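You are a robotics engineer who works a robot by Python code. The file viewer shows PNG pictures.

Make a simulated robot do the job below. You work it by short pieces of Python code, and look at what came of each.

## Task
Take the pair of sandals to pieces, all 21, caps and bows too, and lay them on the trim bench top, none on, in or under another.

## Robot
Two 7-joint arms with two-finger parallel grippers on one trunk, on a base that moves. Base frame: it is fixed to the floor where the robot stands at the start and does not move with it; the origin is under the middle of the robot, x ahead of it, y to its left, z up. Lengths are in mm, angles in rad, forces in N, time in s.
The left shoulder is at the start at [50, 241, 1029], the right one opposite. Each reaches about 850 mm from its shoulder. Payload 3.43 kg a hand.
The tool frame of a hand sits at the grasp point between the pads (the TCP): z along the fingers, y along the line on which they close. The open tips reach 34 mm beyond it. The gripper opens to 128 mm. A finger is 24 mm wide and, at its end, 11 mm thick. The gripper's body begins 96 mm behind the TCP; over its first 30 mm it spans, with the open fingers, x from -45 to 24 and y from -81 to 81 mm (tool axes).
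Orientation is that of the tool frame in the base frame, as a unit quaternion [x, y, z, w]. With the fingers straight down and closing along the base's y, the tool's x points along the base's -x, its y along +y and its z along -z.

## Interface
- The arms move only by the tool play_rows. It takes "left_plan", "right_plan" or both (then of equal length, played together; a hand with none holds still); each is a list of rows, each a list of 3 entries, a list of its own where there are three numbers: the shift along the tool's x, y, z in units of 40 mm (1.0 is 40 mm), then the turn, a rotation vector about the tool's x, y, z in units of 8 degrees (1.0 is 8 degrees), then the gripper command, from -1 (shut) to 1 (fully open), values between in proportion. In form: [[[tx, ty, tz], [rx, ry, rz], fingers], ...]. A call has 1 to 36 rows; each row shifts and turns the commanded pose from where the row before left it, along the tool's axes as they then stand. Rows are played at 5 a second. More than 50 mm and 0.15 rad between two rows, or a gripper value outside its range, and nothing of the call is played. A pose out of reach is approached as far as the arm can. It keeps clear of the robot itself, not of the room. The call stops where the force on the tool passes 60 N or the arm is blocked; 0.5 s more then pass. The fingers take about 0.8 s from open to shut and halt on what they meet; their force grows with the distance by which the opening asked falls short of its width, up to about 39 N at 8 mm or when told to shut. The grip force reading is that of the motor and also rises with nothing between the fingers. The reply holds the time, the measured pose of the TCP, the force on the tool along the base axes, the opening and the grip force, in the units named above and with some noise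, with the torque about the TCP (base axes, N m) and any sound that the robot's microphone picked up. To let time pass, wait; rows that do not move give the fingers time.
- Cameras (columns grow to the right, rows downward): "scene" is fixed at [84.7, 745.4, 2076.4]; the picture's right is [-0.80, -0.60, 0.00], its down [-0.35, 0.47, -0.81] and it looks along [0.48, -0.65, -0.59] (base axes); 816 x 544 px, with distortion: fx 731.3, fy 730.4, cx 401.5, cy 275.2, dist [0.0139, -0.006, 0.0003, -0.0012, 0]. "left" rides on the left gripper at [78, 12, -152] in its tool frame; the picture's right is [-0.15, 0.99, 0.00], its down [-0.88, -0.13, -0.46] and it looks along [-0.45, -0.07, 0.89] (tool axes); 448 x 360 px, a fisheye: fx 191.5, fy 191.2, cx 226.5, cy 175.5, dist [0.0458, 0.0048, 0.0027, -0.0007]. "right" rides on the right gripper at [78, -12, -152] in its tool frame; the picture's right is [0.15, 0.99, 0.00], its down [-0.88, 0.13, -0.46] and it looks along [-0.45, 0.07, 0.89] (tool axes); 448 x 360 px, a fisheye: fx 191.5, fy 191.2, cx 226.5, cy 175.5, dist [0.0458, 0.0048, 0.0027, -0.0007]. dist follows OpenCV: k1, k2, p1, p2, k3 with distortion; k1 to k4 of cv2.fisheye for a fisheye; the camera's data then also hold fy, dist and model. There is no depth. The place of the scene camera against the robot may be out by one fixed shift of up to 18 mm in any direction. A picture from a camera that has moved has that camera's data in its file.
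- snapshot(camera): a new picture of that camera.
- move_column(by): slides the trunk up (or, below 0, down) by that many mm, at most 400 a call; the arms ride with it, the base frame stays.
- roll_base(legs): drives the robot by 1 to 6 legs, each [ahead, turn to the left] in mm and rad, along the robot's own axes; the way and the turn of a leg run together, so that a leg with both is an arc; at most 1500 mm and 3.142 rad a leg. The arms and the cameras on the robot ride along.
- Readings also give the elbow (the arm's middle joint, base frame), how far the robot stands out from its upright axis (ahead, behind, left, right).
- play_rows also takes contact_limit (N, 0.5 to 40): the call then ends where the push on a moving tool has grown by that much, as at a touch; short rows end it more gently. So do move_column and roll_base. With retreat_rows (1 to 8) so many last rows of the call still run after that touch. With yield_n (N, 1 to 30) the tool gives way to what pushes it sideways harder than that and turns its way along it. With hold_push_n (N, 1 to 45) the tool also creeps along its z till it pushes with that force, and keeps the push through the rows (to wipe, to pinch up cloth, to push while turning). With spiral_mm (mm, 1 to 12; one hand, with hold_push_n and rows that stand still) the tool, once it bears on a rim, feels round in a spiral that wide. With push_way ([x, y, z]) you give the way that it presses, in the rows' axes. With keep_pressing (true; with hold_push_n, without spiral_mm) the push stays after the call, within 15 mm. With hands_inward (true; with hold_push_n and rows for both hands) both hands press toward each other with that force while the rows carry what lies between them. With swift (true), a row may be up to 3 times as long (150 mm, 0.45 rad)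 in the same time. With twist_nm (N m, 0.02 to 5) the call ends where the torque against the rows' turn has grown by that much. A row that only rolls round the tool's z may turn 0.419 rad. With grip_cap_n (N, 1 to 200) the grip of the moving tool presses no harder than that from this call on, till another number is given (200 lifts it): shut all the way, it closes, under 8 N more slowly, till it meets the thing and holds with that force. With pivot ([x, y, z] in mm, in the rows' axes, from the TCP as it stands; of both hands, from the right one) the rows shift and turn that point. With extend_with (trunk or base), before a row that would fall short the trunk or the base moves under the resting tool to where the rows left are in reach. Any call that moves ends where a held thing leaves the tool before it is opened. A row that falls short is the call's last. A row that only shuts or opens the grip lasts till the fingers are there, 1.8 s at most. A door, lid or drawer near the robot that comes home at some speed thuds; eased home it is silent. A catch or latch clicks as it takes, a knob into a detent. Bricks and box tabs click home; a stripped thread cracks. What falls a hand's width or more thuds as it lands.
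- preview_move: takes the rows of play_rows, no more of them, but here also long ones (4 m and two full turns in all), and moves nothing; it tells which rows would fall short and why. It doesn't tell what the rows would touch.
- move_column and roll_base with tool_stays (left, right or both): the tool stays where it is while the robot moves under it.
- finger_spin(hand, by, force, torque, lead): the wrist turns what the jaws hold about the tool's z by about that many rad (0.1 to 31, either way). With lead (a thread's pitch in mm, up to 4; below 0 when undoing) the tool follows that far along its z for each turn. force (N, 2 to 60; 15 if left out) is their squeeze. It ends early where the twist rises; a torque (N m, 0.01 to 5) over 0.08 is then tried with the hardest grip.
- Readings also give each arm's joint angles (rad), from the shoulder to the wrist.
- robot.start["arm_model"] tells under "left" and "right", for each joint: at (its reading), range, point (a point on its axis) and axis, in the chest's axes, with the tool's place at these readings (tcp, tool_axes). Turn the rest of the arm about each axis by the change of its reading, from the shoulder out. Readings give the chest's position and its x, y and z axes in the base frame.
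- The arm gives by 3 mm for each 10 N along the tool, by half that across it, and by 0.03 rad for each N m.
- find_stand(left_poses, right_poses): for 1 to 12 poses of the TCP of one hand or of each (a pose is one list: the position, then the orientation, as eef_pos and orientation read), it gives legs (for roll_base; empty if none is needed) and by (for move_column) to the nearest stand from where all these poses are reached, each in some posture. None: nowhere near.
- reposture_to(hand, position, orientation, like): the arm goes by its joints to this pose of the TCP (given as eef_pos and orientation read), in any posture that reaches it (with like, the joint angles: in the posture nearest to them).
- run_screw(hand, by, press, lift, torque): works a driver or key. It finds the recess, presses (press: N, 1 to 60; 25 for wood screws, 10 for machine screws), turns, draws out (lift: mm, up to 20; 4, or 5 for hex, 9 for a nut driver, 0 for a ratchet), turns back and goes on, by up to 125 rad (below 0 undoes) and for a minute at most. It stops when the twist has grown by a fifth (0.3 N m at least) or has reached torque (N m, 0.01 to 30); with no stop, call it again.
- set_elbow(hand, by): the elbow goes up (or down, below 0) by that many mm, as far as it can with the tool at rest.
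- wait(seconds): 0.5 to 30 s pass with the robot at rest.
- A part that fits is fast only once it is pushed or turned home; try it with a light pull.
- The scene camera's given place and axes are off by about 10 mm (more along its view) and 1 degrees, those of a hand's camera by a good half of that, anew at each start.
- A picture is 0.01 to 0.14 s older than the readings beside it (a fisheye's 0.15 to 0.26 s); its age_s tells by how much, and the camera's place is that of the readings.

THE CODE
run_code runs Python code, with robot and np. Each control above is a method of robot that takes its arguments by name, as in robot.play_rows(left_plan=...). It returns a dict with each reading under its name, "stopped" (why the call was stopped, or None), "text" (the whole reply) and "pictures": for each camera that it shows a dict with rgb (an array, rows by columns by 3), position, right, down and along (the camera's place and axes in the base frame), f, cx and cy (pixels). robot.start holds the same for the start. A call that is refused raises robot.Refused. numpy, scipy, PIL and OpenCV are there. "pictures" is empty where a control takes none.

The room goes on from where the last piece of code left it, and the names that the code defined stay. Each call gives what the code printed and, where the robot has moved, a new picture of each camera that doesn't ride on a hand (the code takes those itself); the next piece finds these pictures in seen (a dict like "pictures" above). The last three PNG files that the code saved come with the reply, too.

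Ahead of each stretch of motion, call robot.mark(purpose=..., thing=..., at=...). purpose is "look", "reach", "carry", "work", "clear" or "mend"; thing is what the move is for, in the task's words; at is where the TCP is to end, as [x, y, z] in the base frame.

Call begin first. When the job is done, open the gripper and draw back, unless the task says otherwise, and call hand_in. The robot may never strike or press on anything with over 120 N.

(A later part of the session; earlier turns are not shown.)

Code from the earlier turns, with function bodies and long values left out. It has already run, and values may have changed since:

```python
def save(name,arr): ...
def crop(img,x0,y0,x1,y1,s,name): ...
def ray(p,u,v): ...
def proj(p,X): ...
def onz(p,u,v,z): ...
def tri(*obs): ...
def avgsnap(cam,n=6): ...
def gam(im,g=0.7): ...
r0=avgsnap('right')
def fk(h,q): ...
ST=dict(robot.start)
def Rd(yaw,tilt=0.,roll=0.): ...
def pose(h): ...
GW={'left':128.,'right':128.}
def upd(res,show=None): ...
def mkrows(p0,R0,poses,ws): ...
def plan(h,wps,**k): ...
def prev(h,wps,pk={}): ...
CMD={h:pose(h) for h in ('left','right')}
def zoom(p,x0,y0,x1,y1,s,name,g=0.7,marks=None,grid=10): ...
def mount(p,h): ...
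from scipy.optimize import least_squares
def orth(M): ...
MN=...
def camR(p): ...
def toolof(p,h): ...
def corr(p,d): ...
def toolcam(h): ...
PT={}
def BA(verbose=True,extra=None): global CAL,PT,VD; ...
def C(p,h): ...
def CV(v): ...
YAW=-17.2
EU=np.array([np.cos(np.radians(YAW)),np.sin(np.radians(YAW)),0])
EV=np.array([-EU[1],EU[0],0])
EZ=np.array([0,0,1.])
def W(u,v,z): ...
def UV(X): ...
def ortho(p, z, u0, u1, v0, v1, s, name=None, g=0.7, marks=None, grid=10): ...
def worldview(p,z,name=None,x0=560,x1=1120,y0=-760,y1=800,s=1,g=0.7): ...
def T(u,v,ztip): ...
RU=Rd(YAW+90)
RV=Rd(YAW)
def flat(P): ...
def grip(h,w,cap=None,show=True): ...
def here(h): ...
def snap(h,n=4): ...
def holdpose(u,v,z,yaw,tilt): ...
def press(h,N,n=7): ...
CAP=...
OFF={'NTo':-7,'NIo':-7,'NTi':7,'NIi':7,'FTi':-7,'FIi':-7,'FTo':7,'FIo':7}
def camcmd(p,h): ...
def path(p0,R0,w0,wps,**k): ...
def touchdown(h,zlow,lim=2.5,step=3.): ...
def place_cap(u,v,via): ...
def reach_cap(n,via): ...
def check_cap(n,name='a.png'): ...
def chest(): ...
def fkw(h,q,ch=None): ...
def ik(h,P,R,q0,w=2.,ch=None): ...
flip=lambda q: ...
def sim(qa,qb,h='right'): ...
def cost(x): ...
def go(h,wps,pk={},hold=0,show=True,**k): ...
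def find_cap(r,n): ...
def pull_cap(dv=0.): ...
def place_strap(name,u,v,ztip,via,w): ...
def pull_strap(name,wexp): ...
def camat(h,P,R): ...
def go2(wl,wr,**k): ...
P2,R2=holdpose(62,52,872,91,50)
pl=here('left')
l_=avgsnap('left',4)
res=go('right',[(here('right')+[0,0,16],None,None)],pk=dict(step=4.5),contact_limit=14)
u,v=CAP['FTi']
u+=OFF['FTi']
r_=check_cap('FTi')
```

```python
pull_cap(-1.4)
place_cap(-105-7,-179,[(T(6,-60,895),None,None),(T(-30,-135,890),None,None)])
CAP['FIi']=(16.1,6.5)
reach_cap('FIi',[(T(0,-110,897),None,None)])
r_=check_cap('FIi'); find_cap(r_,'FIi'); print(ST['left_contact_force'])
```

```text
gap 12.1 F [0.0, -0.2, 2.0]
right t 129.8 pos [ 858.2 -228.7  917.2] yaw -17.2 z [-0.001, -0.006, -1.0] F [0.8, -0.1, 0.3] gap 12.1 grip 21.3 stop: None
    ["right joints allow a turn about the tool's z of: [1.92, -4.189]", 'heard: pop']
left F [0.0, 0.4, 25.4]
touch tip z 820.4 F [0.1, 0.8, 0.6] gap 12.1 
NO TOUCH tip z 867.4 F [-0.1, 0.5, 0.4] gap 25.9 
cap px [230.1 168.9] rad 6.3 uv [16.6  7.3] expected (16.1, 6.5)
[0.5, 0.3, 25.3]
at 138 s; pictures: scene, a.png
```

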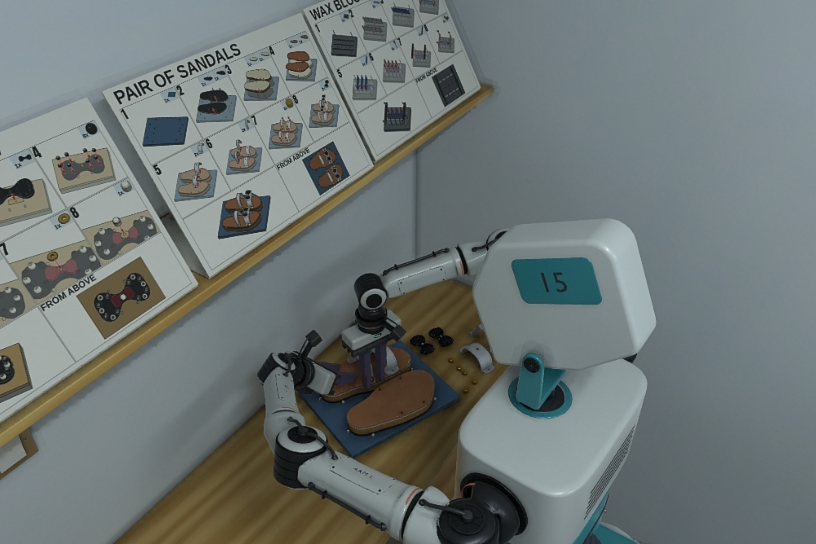

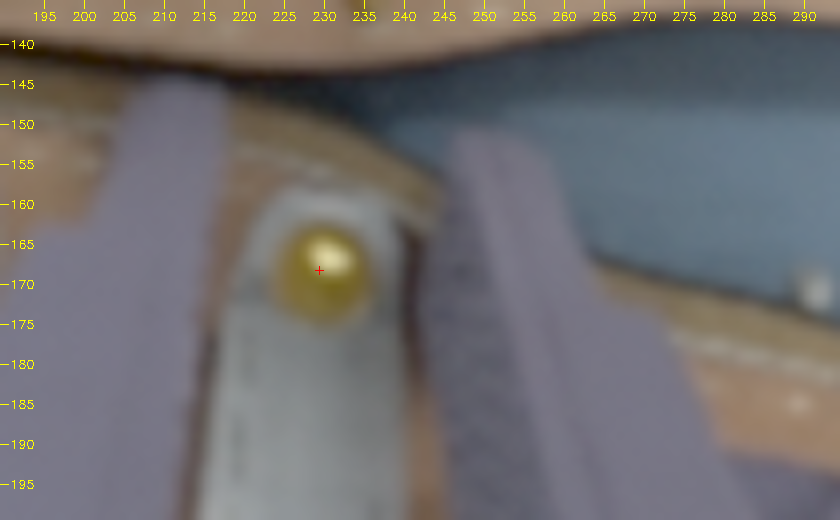

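```python
def pull_cap(dv=0.,dz=0.):
    robot.mark(purpose='work',thing='cap',at=(here('right')+[0,0,16]).tolist())
    if abs(dv)>0.8 or dz:
        p,R=CMD['right']; p2=p+dv*EV+dz*EZ; rows=mkrows(p,R,[(p2,R),(p2,R)],[GW['right'],0]); upd(robot.play_rows(right_plan=rows,grip_cap_n=25)); GW['right']=0; CMD['right']=(p2,R)
    else: grip('right',0,25,show=False)
    print('gap',ST['right_finger_gap'],'F',ST['right_contact_force']); assert 9<ST['right_finger_gap']<14
    res=go('right',[(here('right')+[0,0,16],None,None)],pk=dict(step=4.5),contact_limit=14); print('left F',ST['left_contact_force'])
    assert not res['stopped'] and 'pop' in res['text']; return res
pull_cap(0.7,0.6)
place_cap(-72-7,-179,[(T(6,0,897),None,None),(T(0,-100,895),None,None),(T(-40,-145,888),None,None)])
CAP['FTo']=(106.2,-52.6)
reach_cap('FTo',[(T(60,-130,900),None,None),(T(114,-95,900),None,None)])
r_=check_cap('FTo'); find_cap(r_,'FTo'); print(ST['left_contact_force'],ST['right_joint angles'])
```

```text
gap 12.1 F [0.2, -1.3, 2.6]
right t 140.5 pos [ 878.1 -171.3  916.5] yaw -17.2 z [0.004, -0.001, -1.0] F [0.2, 1.2, 0.3] gap 12.1 grip 21.5 stop: None
    ["right joints allow a turn about the tool's z of: [1.92, -4.189]", 'heard: pop']
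left F [0.2, -0.6, 24.9]
touch tip z 819.9 F [-1.2, -0.7, -0.1] gap 12.1 
NO TOUCH tip z 867.4 F [0.1, -0.2, 0.1] gap 25.9 
cap px [230.1 156.6] rad 8.3 uv [108.3 -53.8] expected (106.2, -52.6)
[0.8, 0.1, 25.6] [1.688, 0.396, -1.873, 0.922, 1.815, -1.433, 0.798]
at 148 s; pictures: scene, a.png
```

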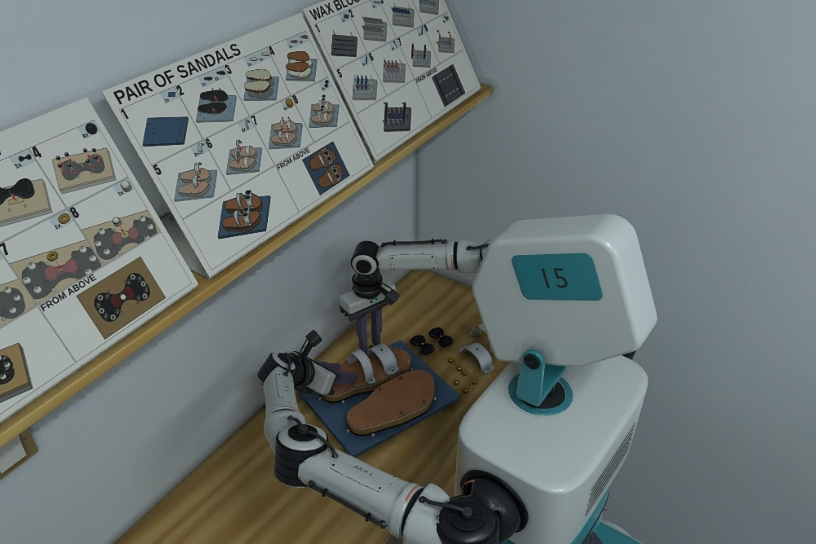

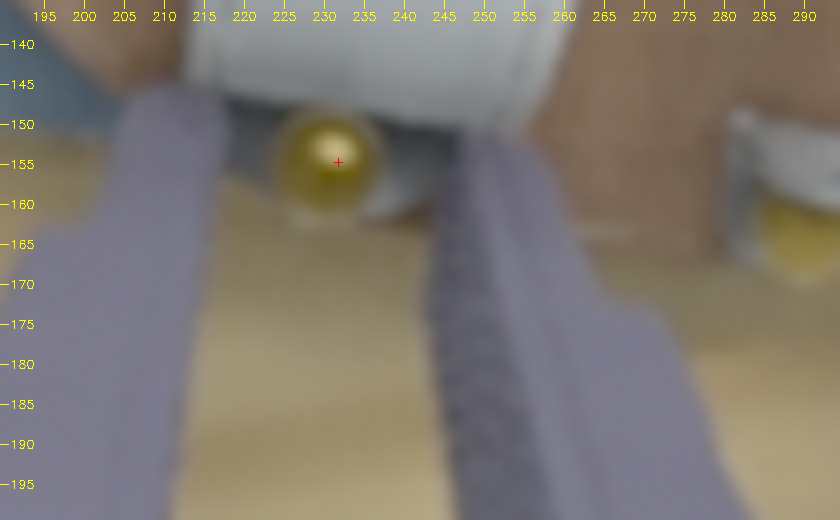

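```python
pull_cap(-0.9)
place_cap(-40+7,-179,[(T(114,-65,895),None,None),(T(100,-110,895),None,None),(T(10,-165,880),None,None)])
CAP['FIo']=(105,6.8)
reach_cap('FIo',[(T(70,-125,900),None,None),(T(114,-90,900),None,None)])
r_=check_cap('FIo'); find_cap(r_,'FIo'); print(ST['left_contact_force'],ST['right_joint angles'])
```

```text
gap 12.4 F [0.5, -0.5, 3.7]
right t 151.7 pos [ 959.1 -260.7  917.4] yaw -17.2 z [0.006, -0.003, -1.0] F [-0.3, -0.2, 0.7] gap 12.4 grip 21.7 stop: None
    ["right joints allow a turn about the tool's z of: [2.269, -3.665]", 'heard: pop']
left F [-0.1, -0.4, 26.1]
touch tip z 821.4 F [-0.2, 0.9, 1.2] gap 12.4 
NO TOUCH tip z 867.4 F [-0.1, -0.2, 0.0] gap 26.1 
cap px [230.3 156.2] rad 7.1 uv [106.6   5.7] expected (105, 6.8)
[-0.6, -0.7, 23.6] [1.674, 0.187, -1.904, 0.693, 1.878, -1.452, 0.775]
at 160 s; pictures: scene, a.png
```

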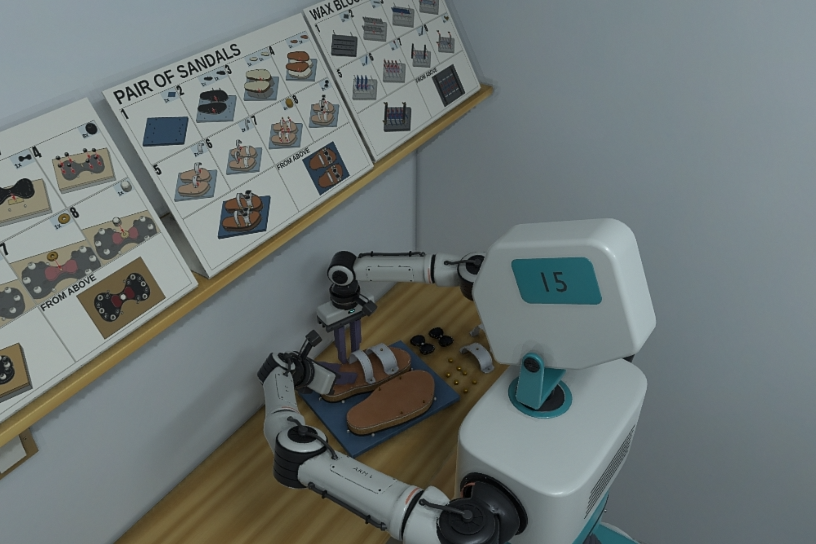

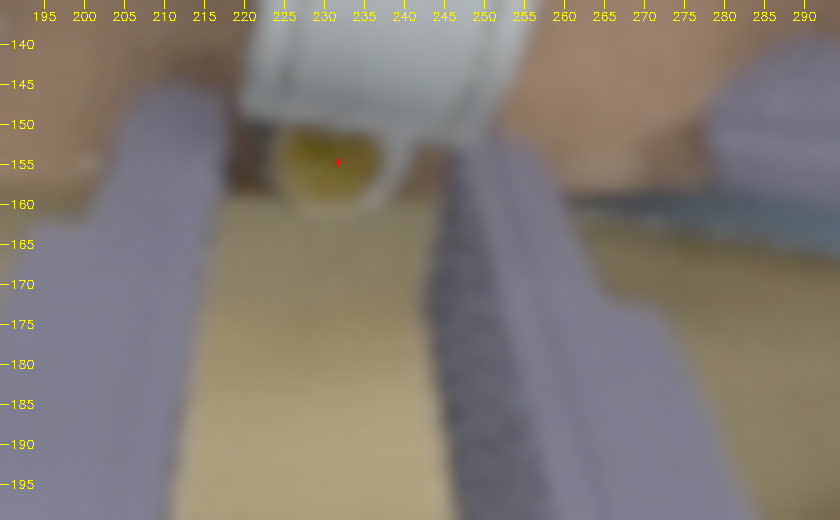

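```python
pull_cap(-1.0,0.7)
place_cap(1,-179,[(T(114,0,897),None,None),(T(114,-90,897),None,None),(T(30,-165,880),None,None)])
robot.mark(purpose='reach',thing='toe strap',at=T(60.4,-53,883).tolist())
go('right',[(T(1,-179,865),None,26),(T(45,-115,920),None,48),(T(60.4,-53,922),None,None),(T(60.4,-53,900),None,None)],show=False)
touchdown('right',883,step=5)
r_=avgsnap('right',4); zoom(r_,170,90,320,220,6,'a.png',marks=proj(camcmd(r_,'right'),[W(60.4,-53,897.4),W(106.2,-53,868),W(14.6,-53,868)]))
```

```text
gap 12.1 F [3.5, 1.0, 1.6]
right t 164.0 pos [ 977.1 -203.6  916.5] yaw -17.4 z [0.006, -0.001, -1.0] F [0.4, 0.2, -0.6] gap 12.1 grip 21.8 stop: None
    ["right joints allow a turn about the tool's z of: [2.269, -3.665]", 'heard: pop']
left F [-0.4, 1.4, 25.1]
touch tip z 820.6 F [0.9, -0.5, -0.2] gap 12.1 
NO TOUCH tip z 883.0 F [0.2, -0.1, -0.5] gap 48.1
at 172 s; pictures: scene, a.png
```

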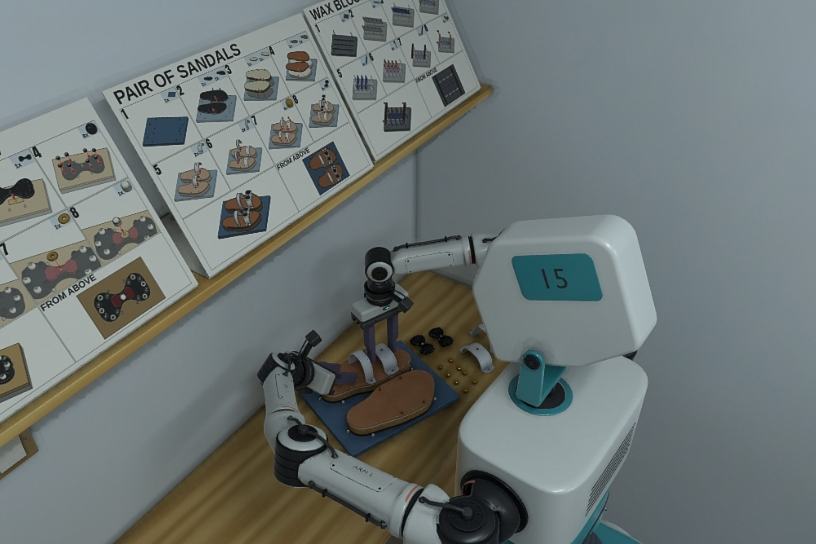

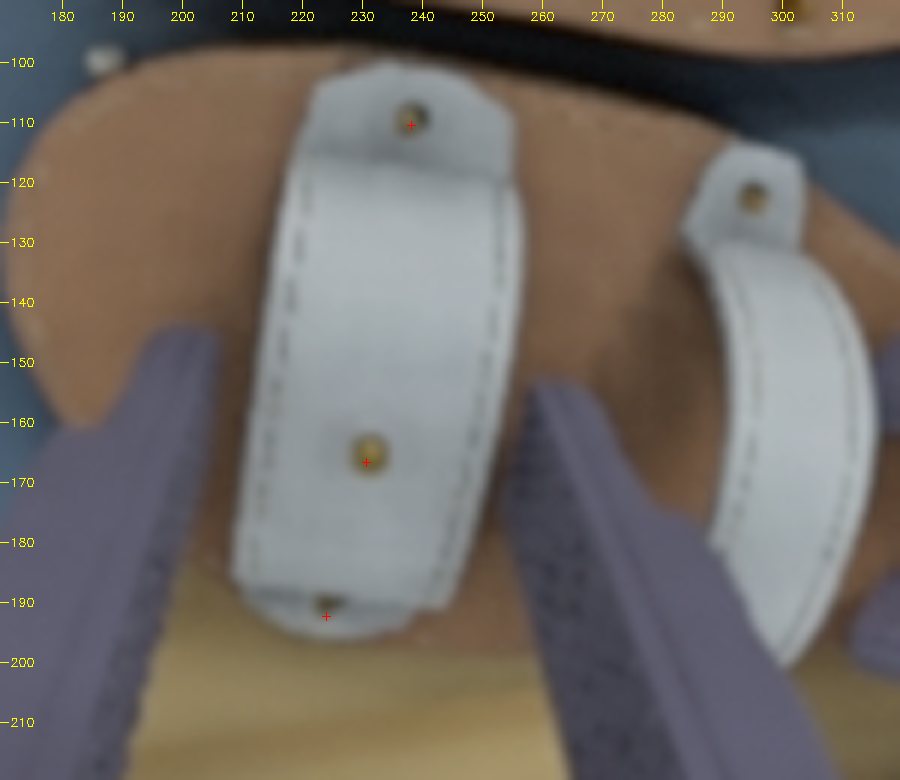

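```python
pull_strap('toe strap',35.5)
place_strap('toe strap',122,-302,839,[(T(60.4,-75,903),None,None),(T(80,-150,900),None,None)],48)
robot.mark(purpose='reach',thing='instep strap',at=T(60,6.8,897).tolist())
go('right',[(T(122,-302,880),None,48),(T(70,-120,930),None,36),(T(60,6.8,935),None,None),(T(60,6.8,914),None,None)],show=False)
touchdown('right',897,step=5)
r_=avgsnap('right',4); rFI=(r_,camcmd(r_,'right')); zoom(r_,170,90,320,220,6,'a.png',marks=proj(camcmd(r_,'right'),[W(104.7,6.8,868),W(15.7,6.8,868),W(60,-3.7,912),W(60,17.3,912)]))
```

```text
gap 35.6 [-0.9, -0.5, 3.2]
right t 175.6 pos [ 909.1 -244.9  928.3] yaw -17.4 z [0.004, -0.001, -1.0] F [-0.2, -0.9, 0.7] gap 35.6 grip 11.9 stop: None
    ["right joints allow a turn about the tool's z of: [2.094, -4.014]"]
touch tip z 837.1 F [-0.9, -0.1, 0.1] gap 35.6 
[1.676, 0.92, -1.902, 1.068, 1.747, -1.384, 0.428] [598.7, -520.0, 1158.5]
NO TOUCH tip z 897.0 F [0.9, -0.4, -0.1] gap 35.7
at 184 s; pictures: scene, a.png
```

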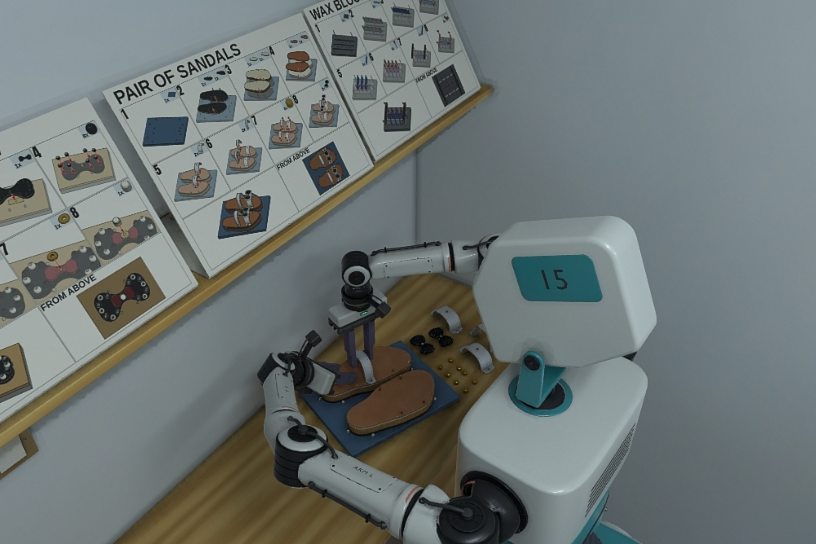

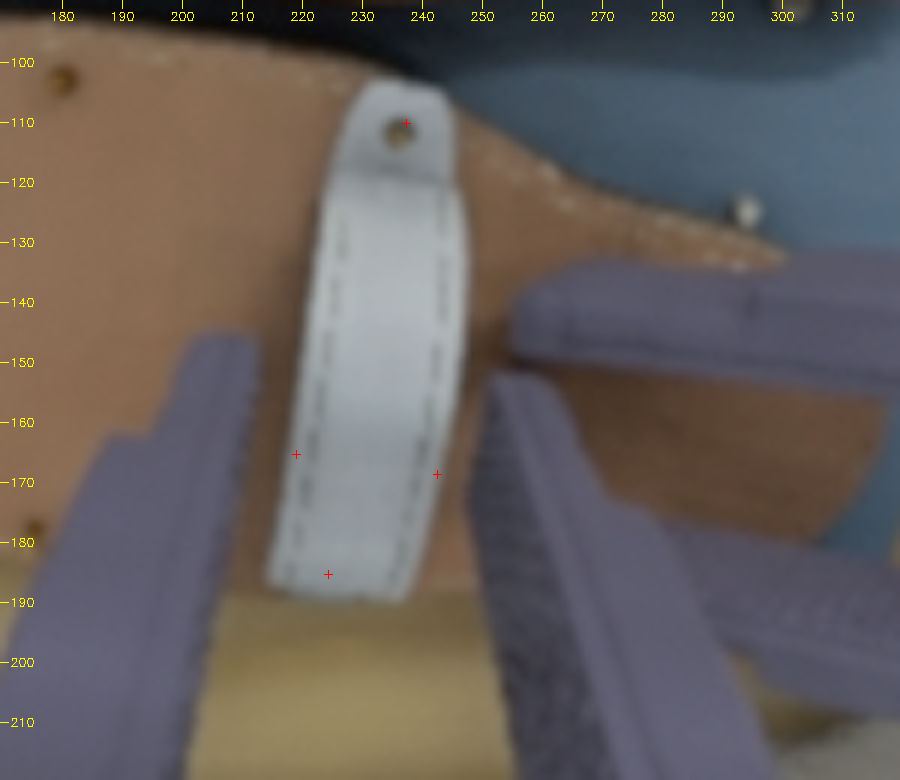

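```python
pull_strap('instep strap',21.5)
place_strap('instep strap',125,-356,853,[(T(60,-15,918),None,None),(T(85,-150,925),None,None),(T(122,-330,925),None,None)],36)
r_=avgsnap('right',6); rEnd=(r_,camcmd(r_,'right')); zoom(r_,130,30,400,260,4,'a.png')
l_=avgsnap('left',8); lF=l_; zoom(l_,150,60,380,260,6,'b.png')
print(ST['stands out'],ST['chest position'])
```

```text
gap 21.8 [0.4, 0.6, 0.3]
right t 187.3 pos [ 926.8 -185.9  944.2] yaw -17.4 z [0.008, -0.003, -1.0] F [0.1, -0.8, -0.1] gap 21.8 grip 11.5 stop: None
    ["right joints allow a turn about the tool's z of: [2.094, -4.014]"]
touch tip z 852.0 F [-0.1, 0.0, 0.6] gap 21.8 
[1.676, 0.979, -1.862, 0.981, 1.733, -1.436, 0.288] [587.9, -525.5, 1159.8]
[661.0, 280.0, 338.0, 581.0] [345.5, -42.3, 1144.0]
at 192 s; pictures: scene, a.png, b.png
```

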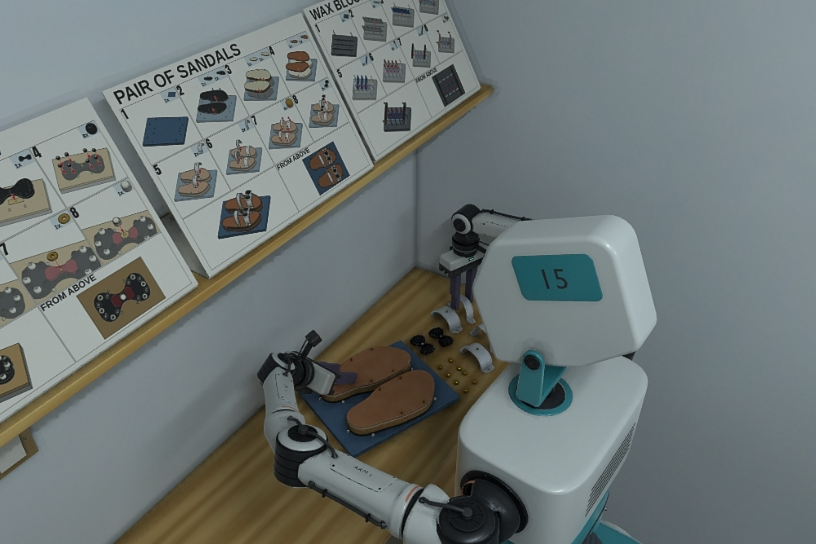

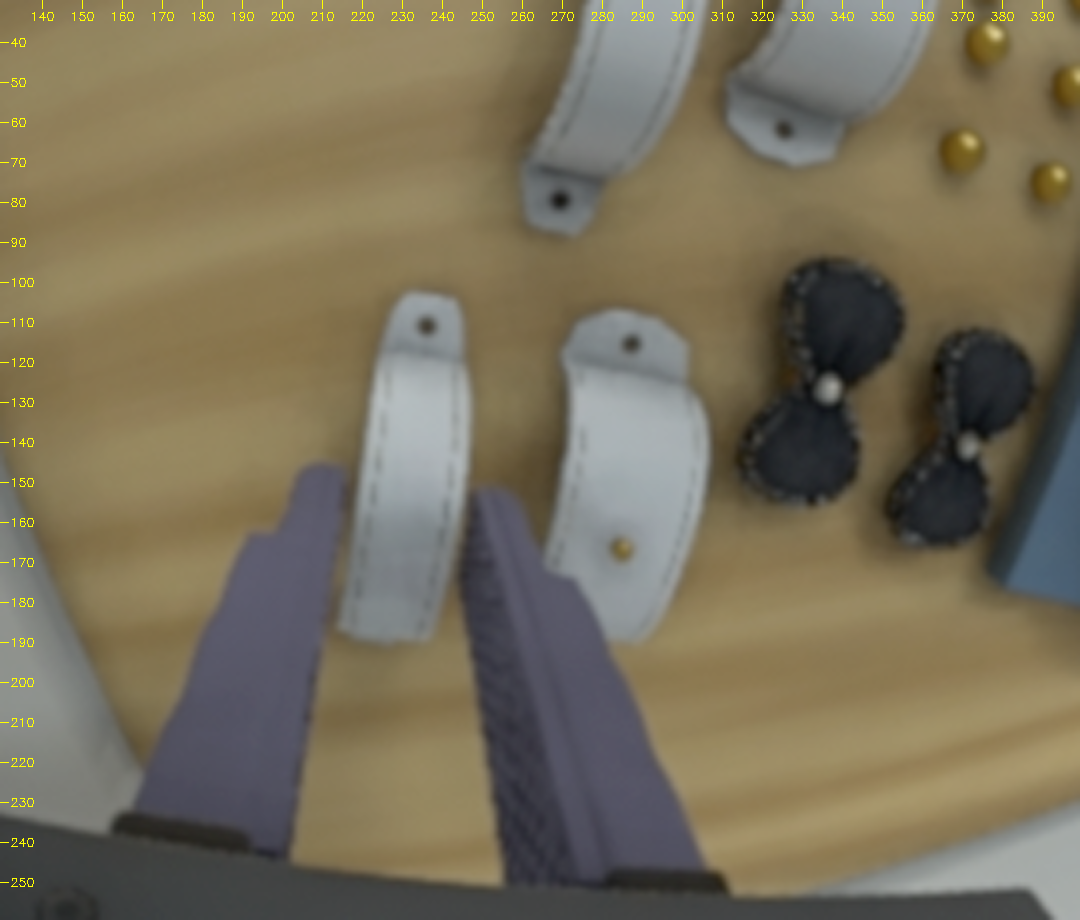

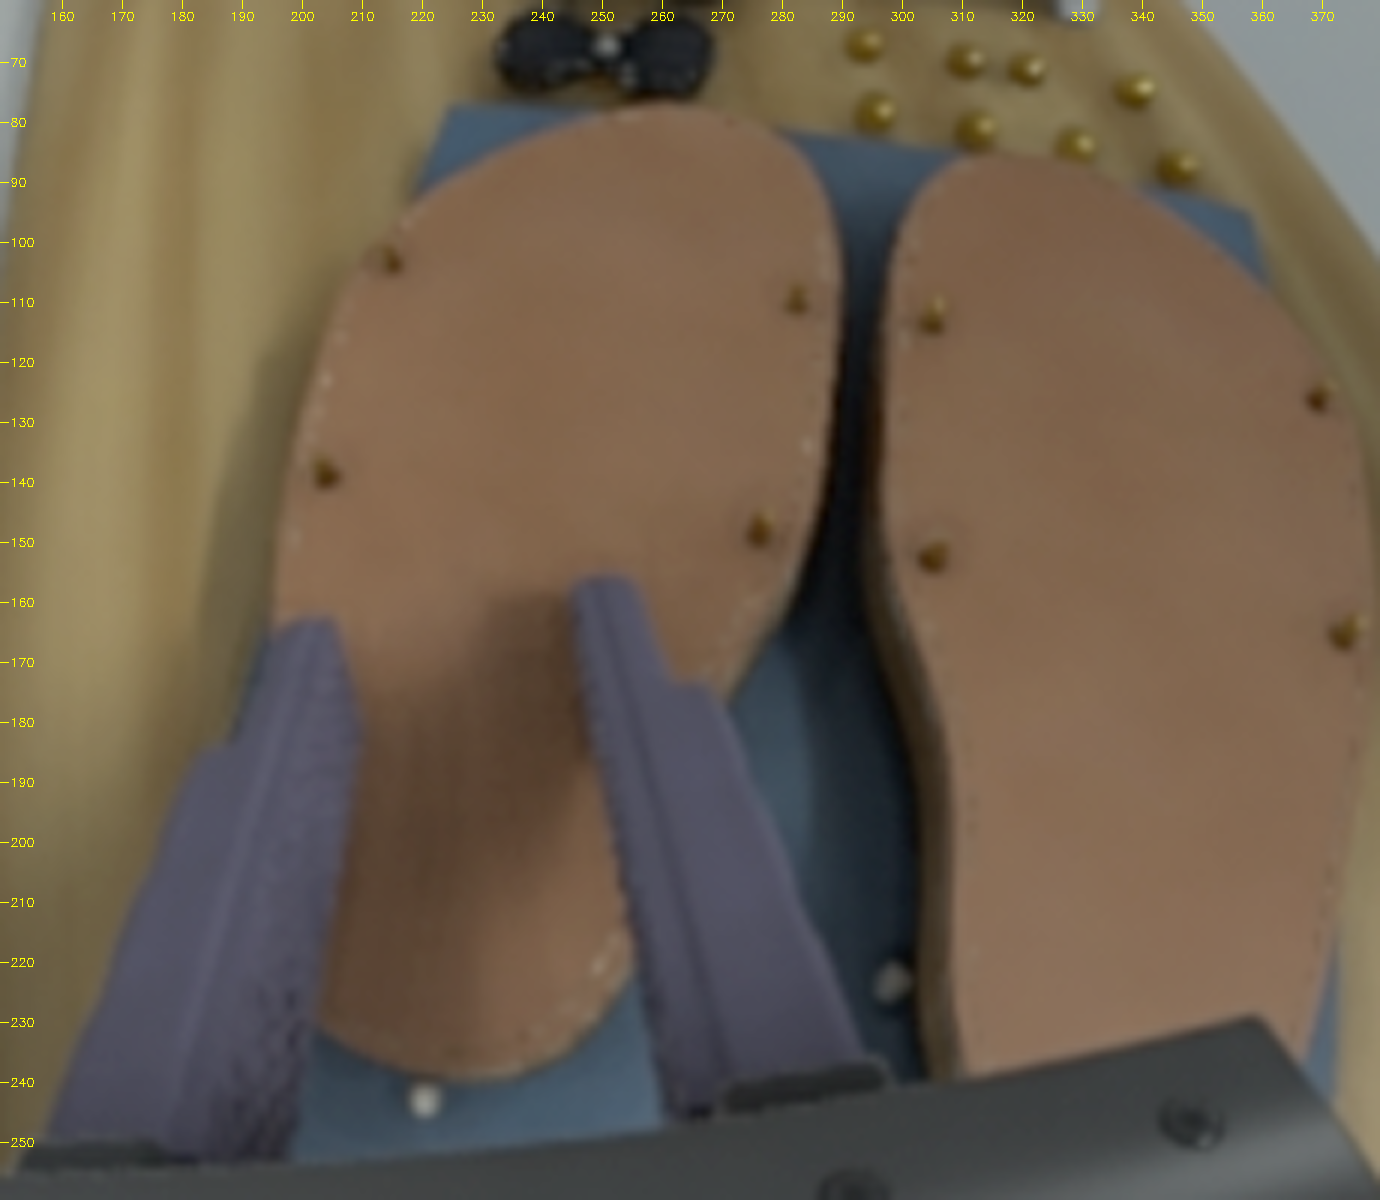

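```python
robot.mark(purpose='reach',thing='insole',at=T(-62,40,890).tolist())
pl=here('left'); CMD['left']=(pl-[0,0,9],Rd(91,49.3))
go2([(pl+[0,0,30],None,40),(T(-20,50,915),Rd(YAW+90+5,15),62),(T(-62,40,905),RU,None),(T(-62,40,885),None,None)],
    [(T(125,-356,900),None,36),(T(60,-300,930),None,None),(T(-30,-225,930),None,None)])
print(ST['left_joint angles'],ST['right_joint angles'],ST['left_orientation'])
l6=snap('left',8); r9=avgsnap('right',8)
q=camcmd(l6,'left'); zoom(l6,130,50,330,250,6,'a.png',marks=proj(q,[W(*CAP[n],868) for n in CAP]+[PT[n] for n in PT if n[0]=='p']))
ortho(q,864,-130,40,-130,130,5,'b.png')
zoom(r9,260,80,448,260,6,'c.png')
```

```text
left t 195.4 pos [ 819.3 -118.7  910.2] yaw 72.5 z [0.008, 0.013, -1.0] F [0.0, 0.9, -0.7] gap 61.8 grip 0.0 stop: None
right t 195.4 pos [ 774.8 -378.7  965.4] yaw -17.4 z [0.002, -0.002, -1.0] F [0.1, -0.4, -0.1] gap 35.8 grip 0.1 stop: None
    ["left joints allow a turn about the tool's z of: [2.269, -1.571]", "right joints allow a turn about the tool's z of: [1.92, -4.014]"]
off [[-0.8, 0.8, -8.8], [2.5, 3.4, 1.4]]
[1.939, -0.176, -2.115, 1.18, -0.974, 1.21, -0.738] [1.913, 1.161, -1.808, 1.874, 1.721, -1.606, 1.007] [-0.591, 0.806, 0.003, 0.007]
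left tip uvz [-63.8  41.4 876.9]
at 195 s; pictures: scene, a.png, b.png, c.png
```

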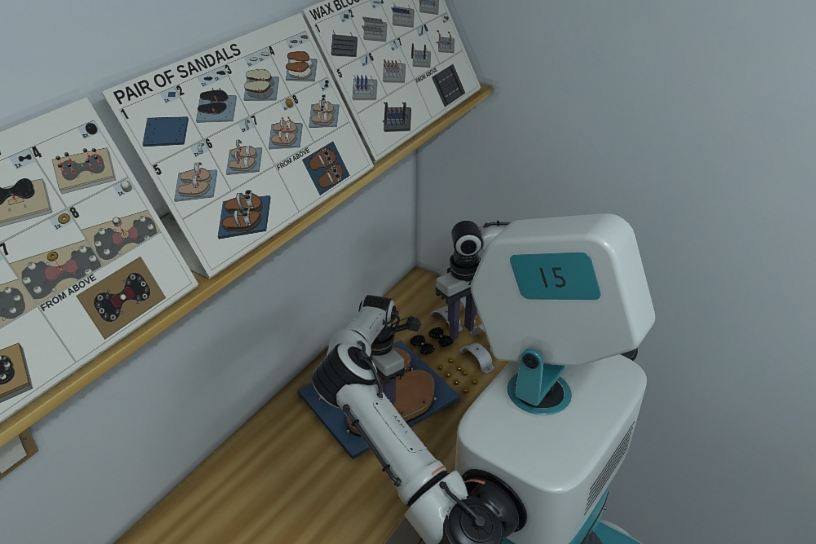

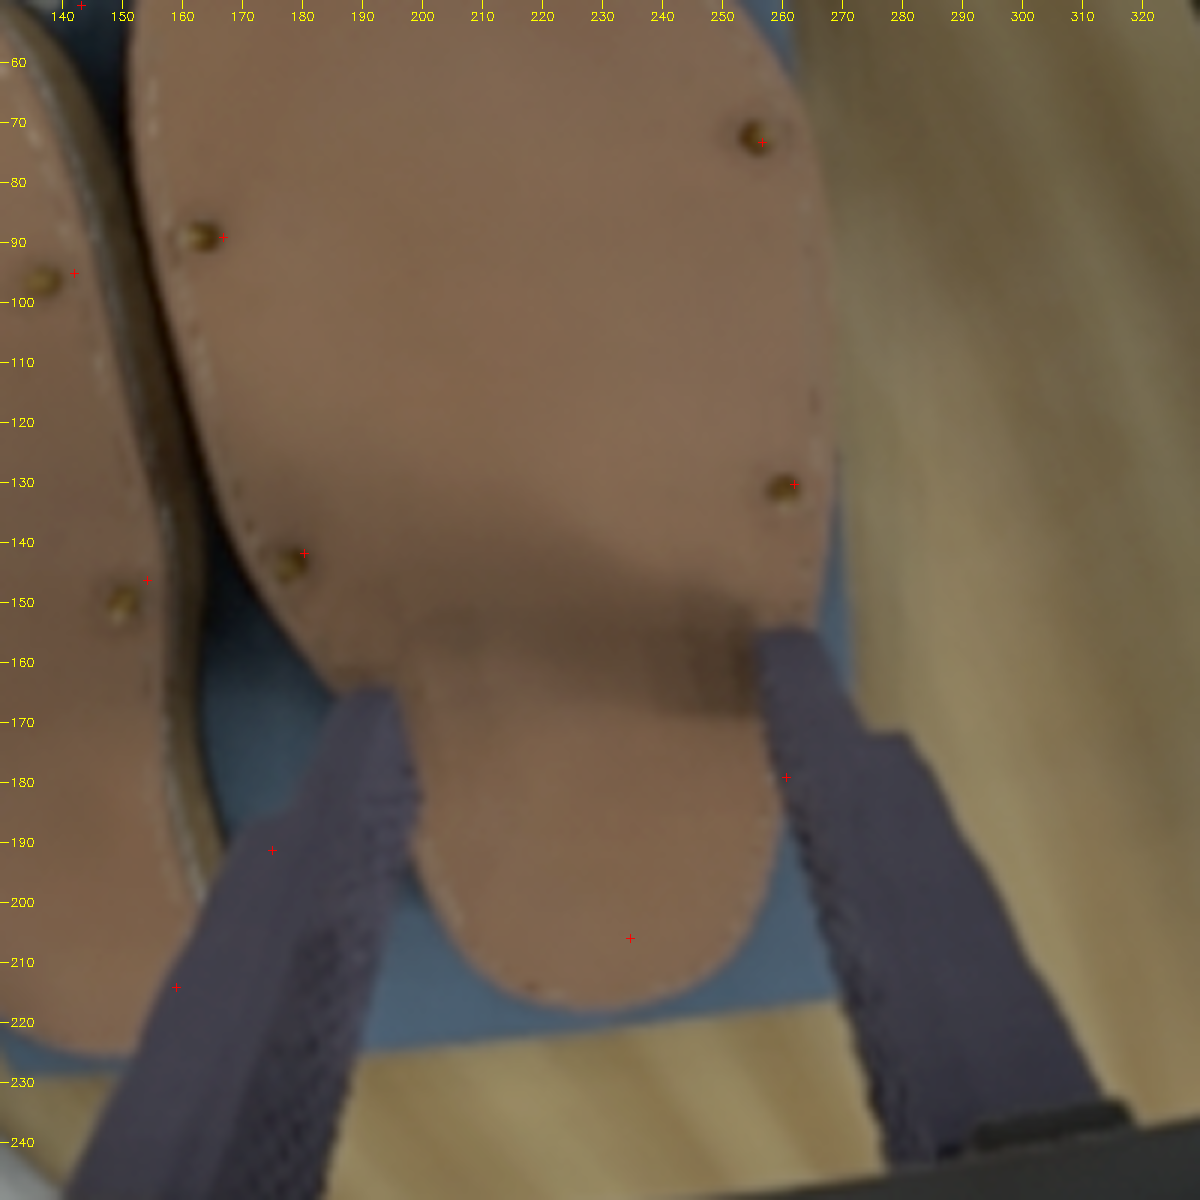

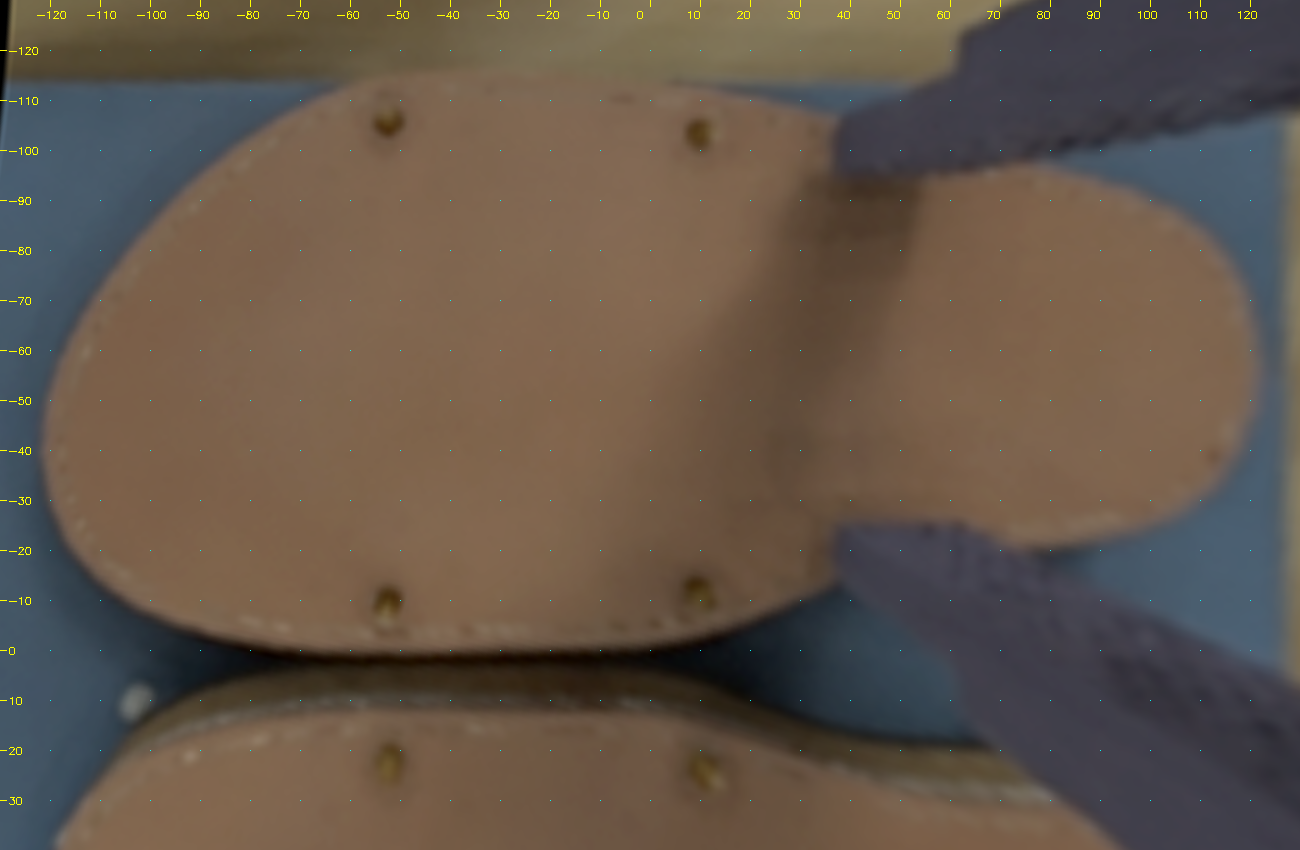

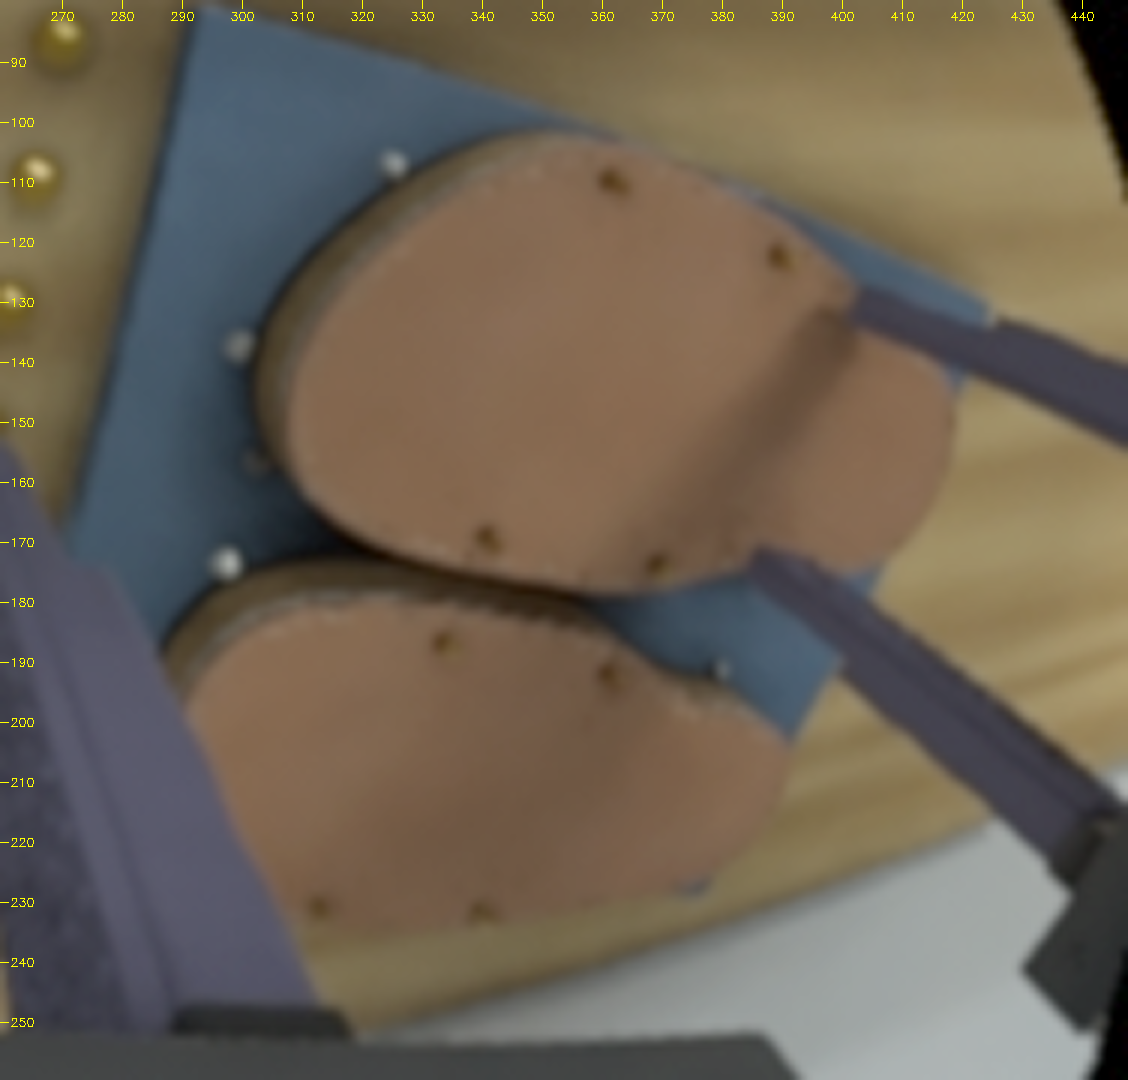

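```python
PIN=dict(NTo=(-106,-52),NIo=(-104.7,7.5),NTi=(-14.2,-52),NIi=(-15.6,7.3),FTi=(14.4,-52.5),FIi=(15.9,7.1),FTo=(106,-52.6),FIo=(104.7,7))
def fitpos(h,R,P0,obs,z=866):
    f=lambda x:np.r_[(proj(camat(h,P0+x,R),[W(*PIN[n],z) if n in PIN else PT[n] for n in obs])-np.array(list(obs.values()))).ravel(),x/6]
    s=least_squares(f,np.zeros(3)); print('fit shift uvz',np.array([s.x@EU,s.x@EV,s.x[2]]),'rms %.2f'%np.sqrt((s.fun[:-3]**2).mean())); return P0+s.x
Pa,Ra=pose('left'); Pb,Rb=toolof(l6,'left'); Rl=orth(Ra+Rb); print(UV(Pa),UV(Pb),Ra[:,2].round(4).tolist(),Rb[:,2].round(4).tolist())
Pl=fitpos('left',Rl,(Pa+Pb)/2,dict(NTo=(255.5,72.5),NIo=(260.3,131),NTi=(163,89.2),NIi=(177.8,143.7),FTi=(136.3,96.8),FIi=(149.8,150.5))); print(UV(Pl))
ortho(camat('left',Pl,Rl),864,-125,35,-20,125,8,'a.png',marks=list(PIN.values()))
qq=camat('left',Pl,Rl); qq['rgb']=l6['rgb']; ortho(qq,864,-125,35,-60,125,7,'a.png',marks=list(PIN.values()))
PF,RF=toolof(lF,'left'); PF=fitpos('left',RF,PF,dict(FTo=(214.6,103.2),FIo=(204,138.7),FTi=(282.3,109.6),FIi=(276.2,148.4),NTi=(305,113),NIi=(305,152.7),NTo=(369.3,126),NIo=(373.6,165.4)))
qq=camat('left',PF,RF); qq['rgb']=lF['rgb']; ortho(qq,864,-125,35,-60,125,7,'b.png',marks=list(PIN.values()))
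```

```text
[-63.   40.5 910.2] [-63.8  40.9 910.9] [0.0077, 0.0131, -0.9999] [0.0056, 0.013, -0.9999]
fit shift uvz [-0.8 -1.5  0.1] rms 0.68
[-64.2  39.2 910.7]
fit shift uvz [-0.9  1.1  0.8] rms 0.46
at 195 s; pictures: a.png, b.png
```

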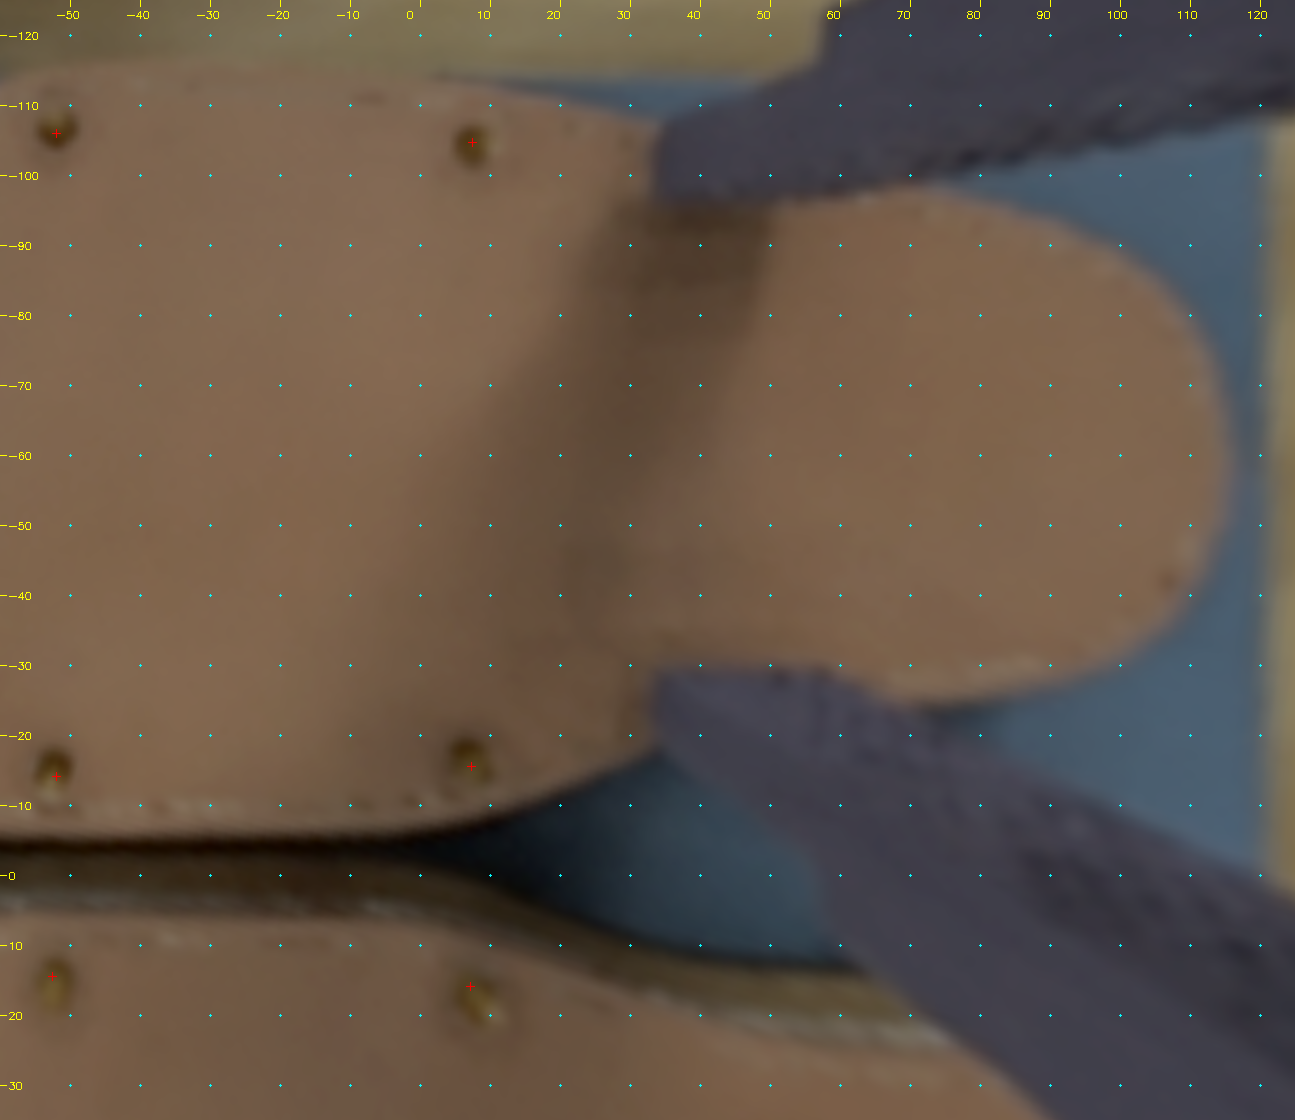

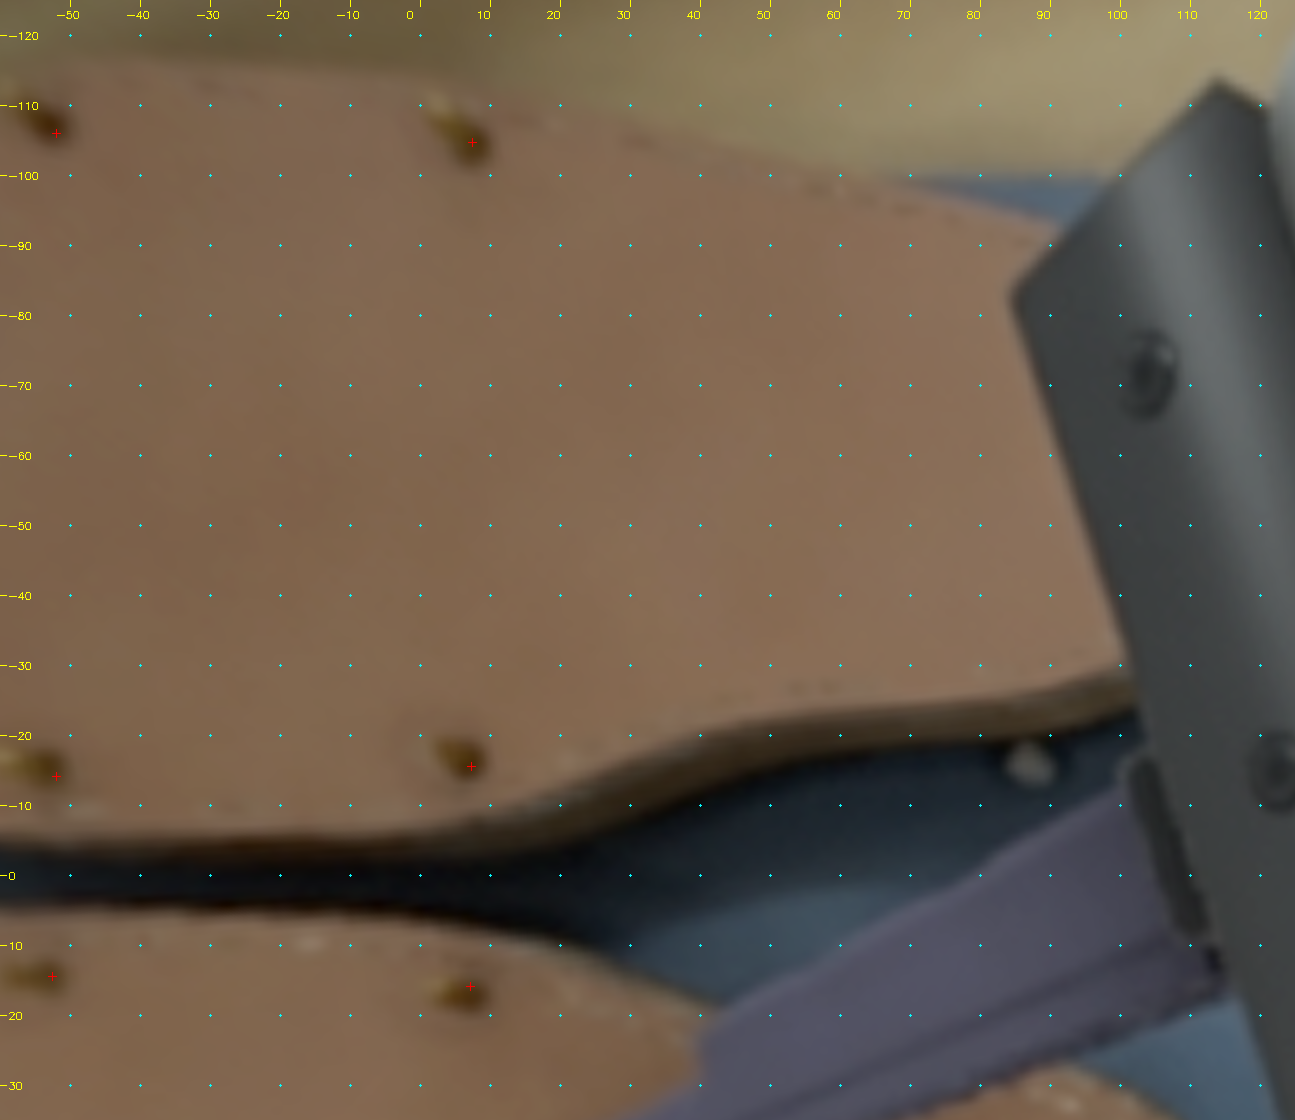

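```python
CMD['left']=((Pl+Pa+Pb)/3,Rl)
robot.mark(purpose='reach',thing='insole',at=T(-60.5,32,862).tolist())
go('left',[(T(-60.5,32,869),RU,None)],pk=dict(step=12))
res=touchdown('left',859,lim=2,step=1.5); print(ST['left_torque'],pose('left')[1][:,2].round(4).tolist())
assert res['stopped']
l7=snap('left',4); zoom(l7,150,110,320,230,7,'a.png')
```

```text
left t 196.4 pos [ 818.4 -126.6  901.5] yaw 73.0 z [0.003, -0.0, -1.0] F [-0.9, -0.3, 0.2] gap 61.8 grip 0.0 stop: None
    ["left joints allow a turn about the tool's z of: [2.269, -1.396]"]
touch tip z 865.8 F [0.2, 0.1, 1.5] gap 61.8 
[-0.02, -0.02, -0.02] [0.0028, -0.0004, -1.0]
left tip uvz [-61.7  33.2 864.8]
at 198 s; pictures: scene, a.png
```

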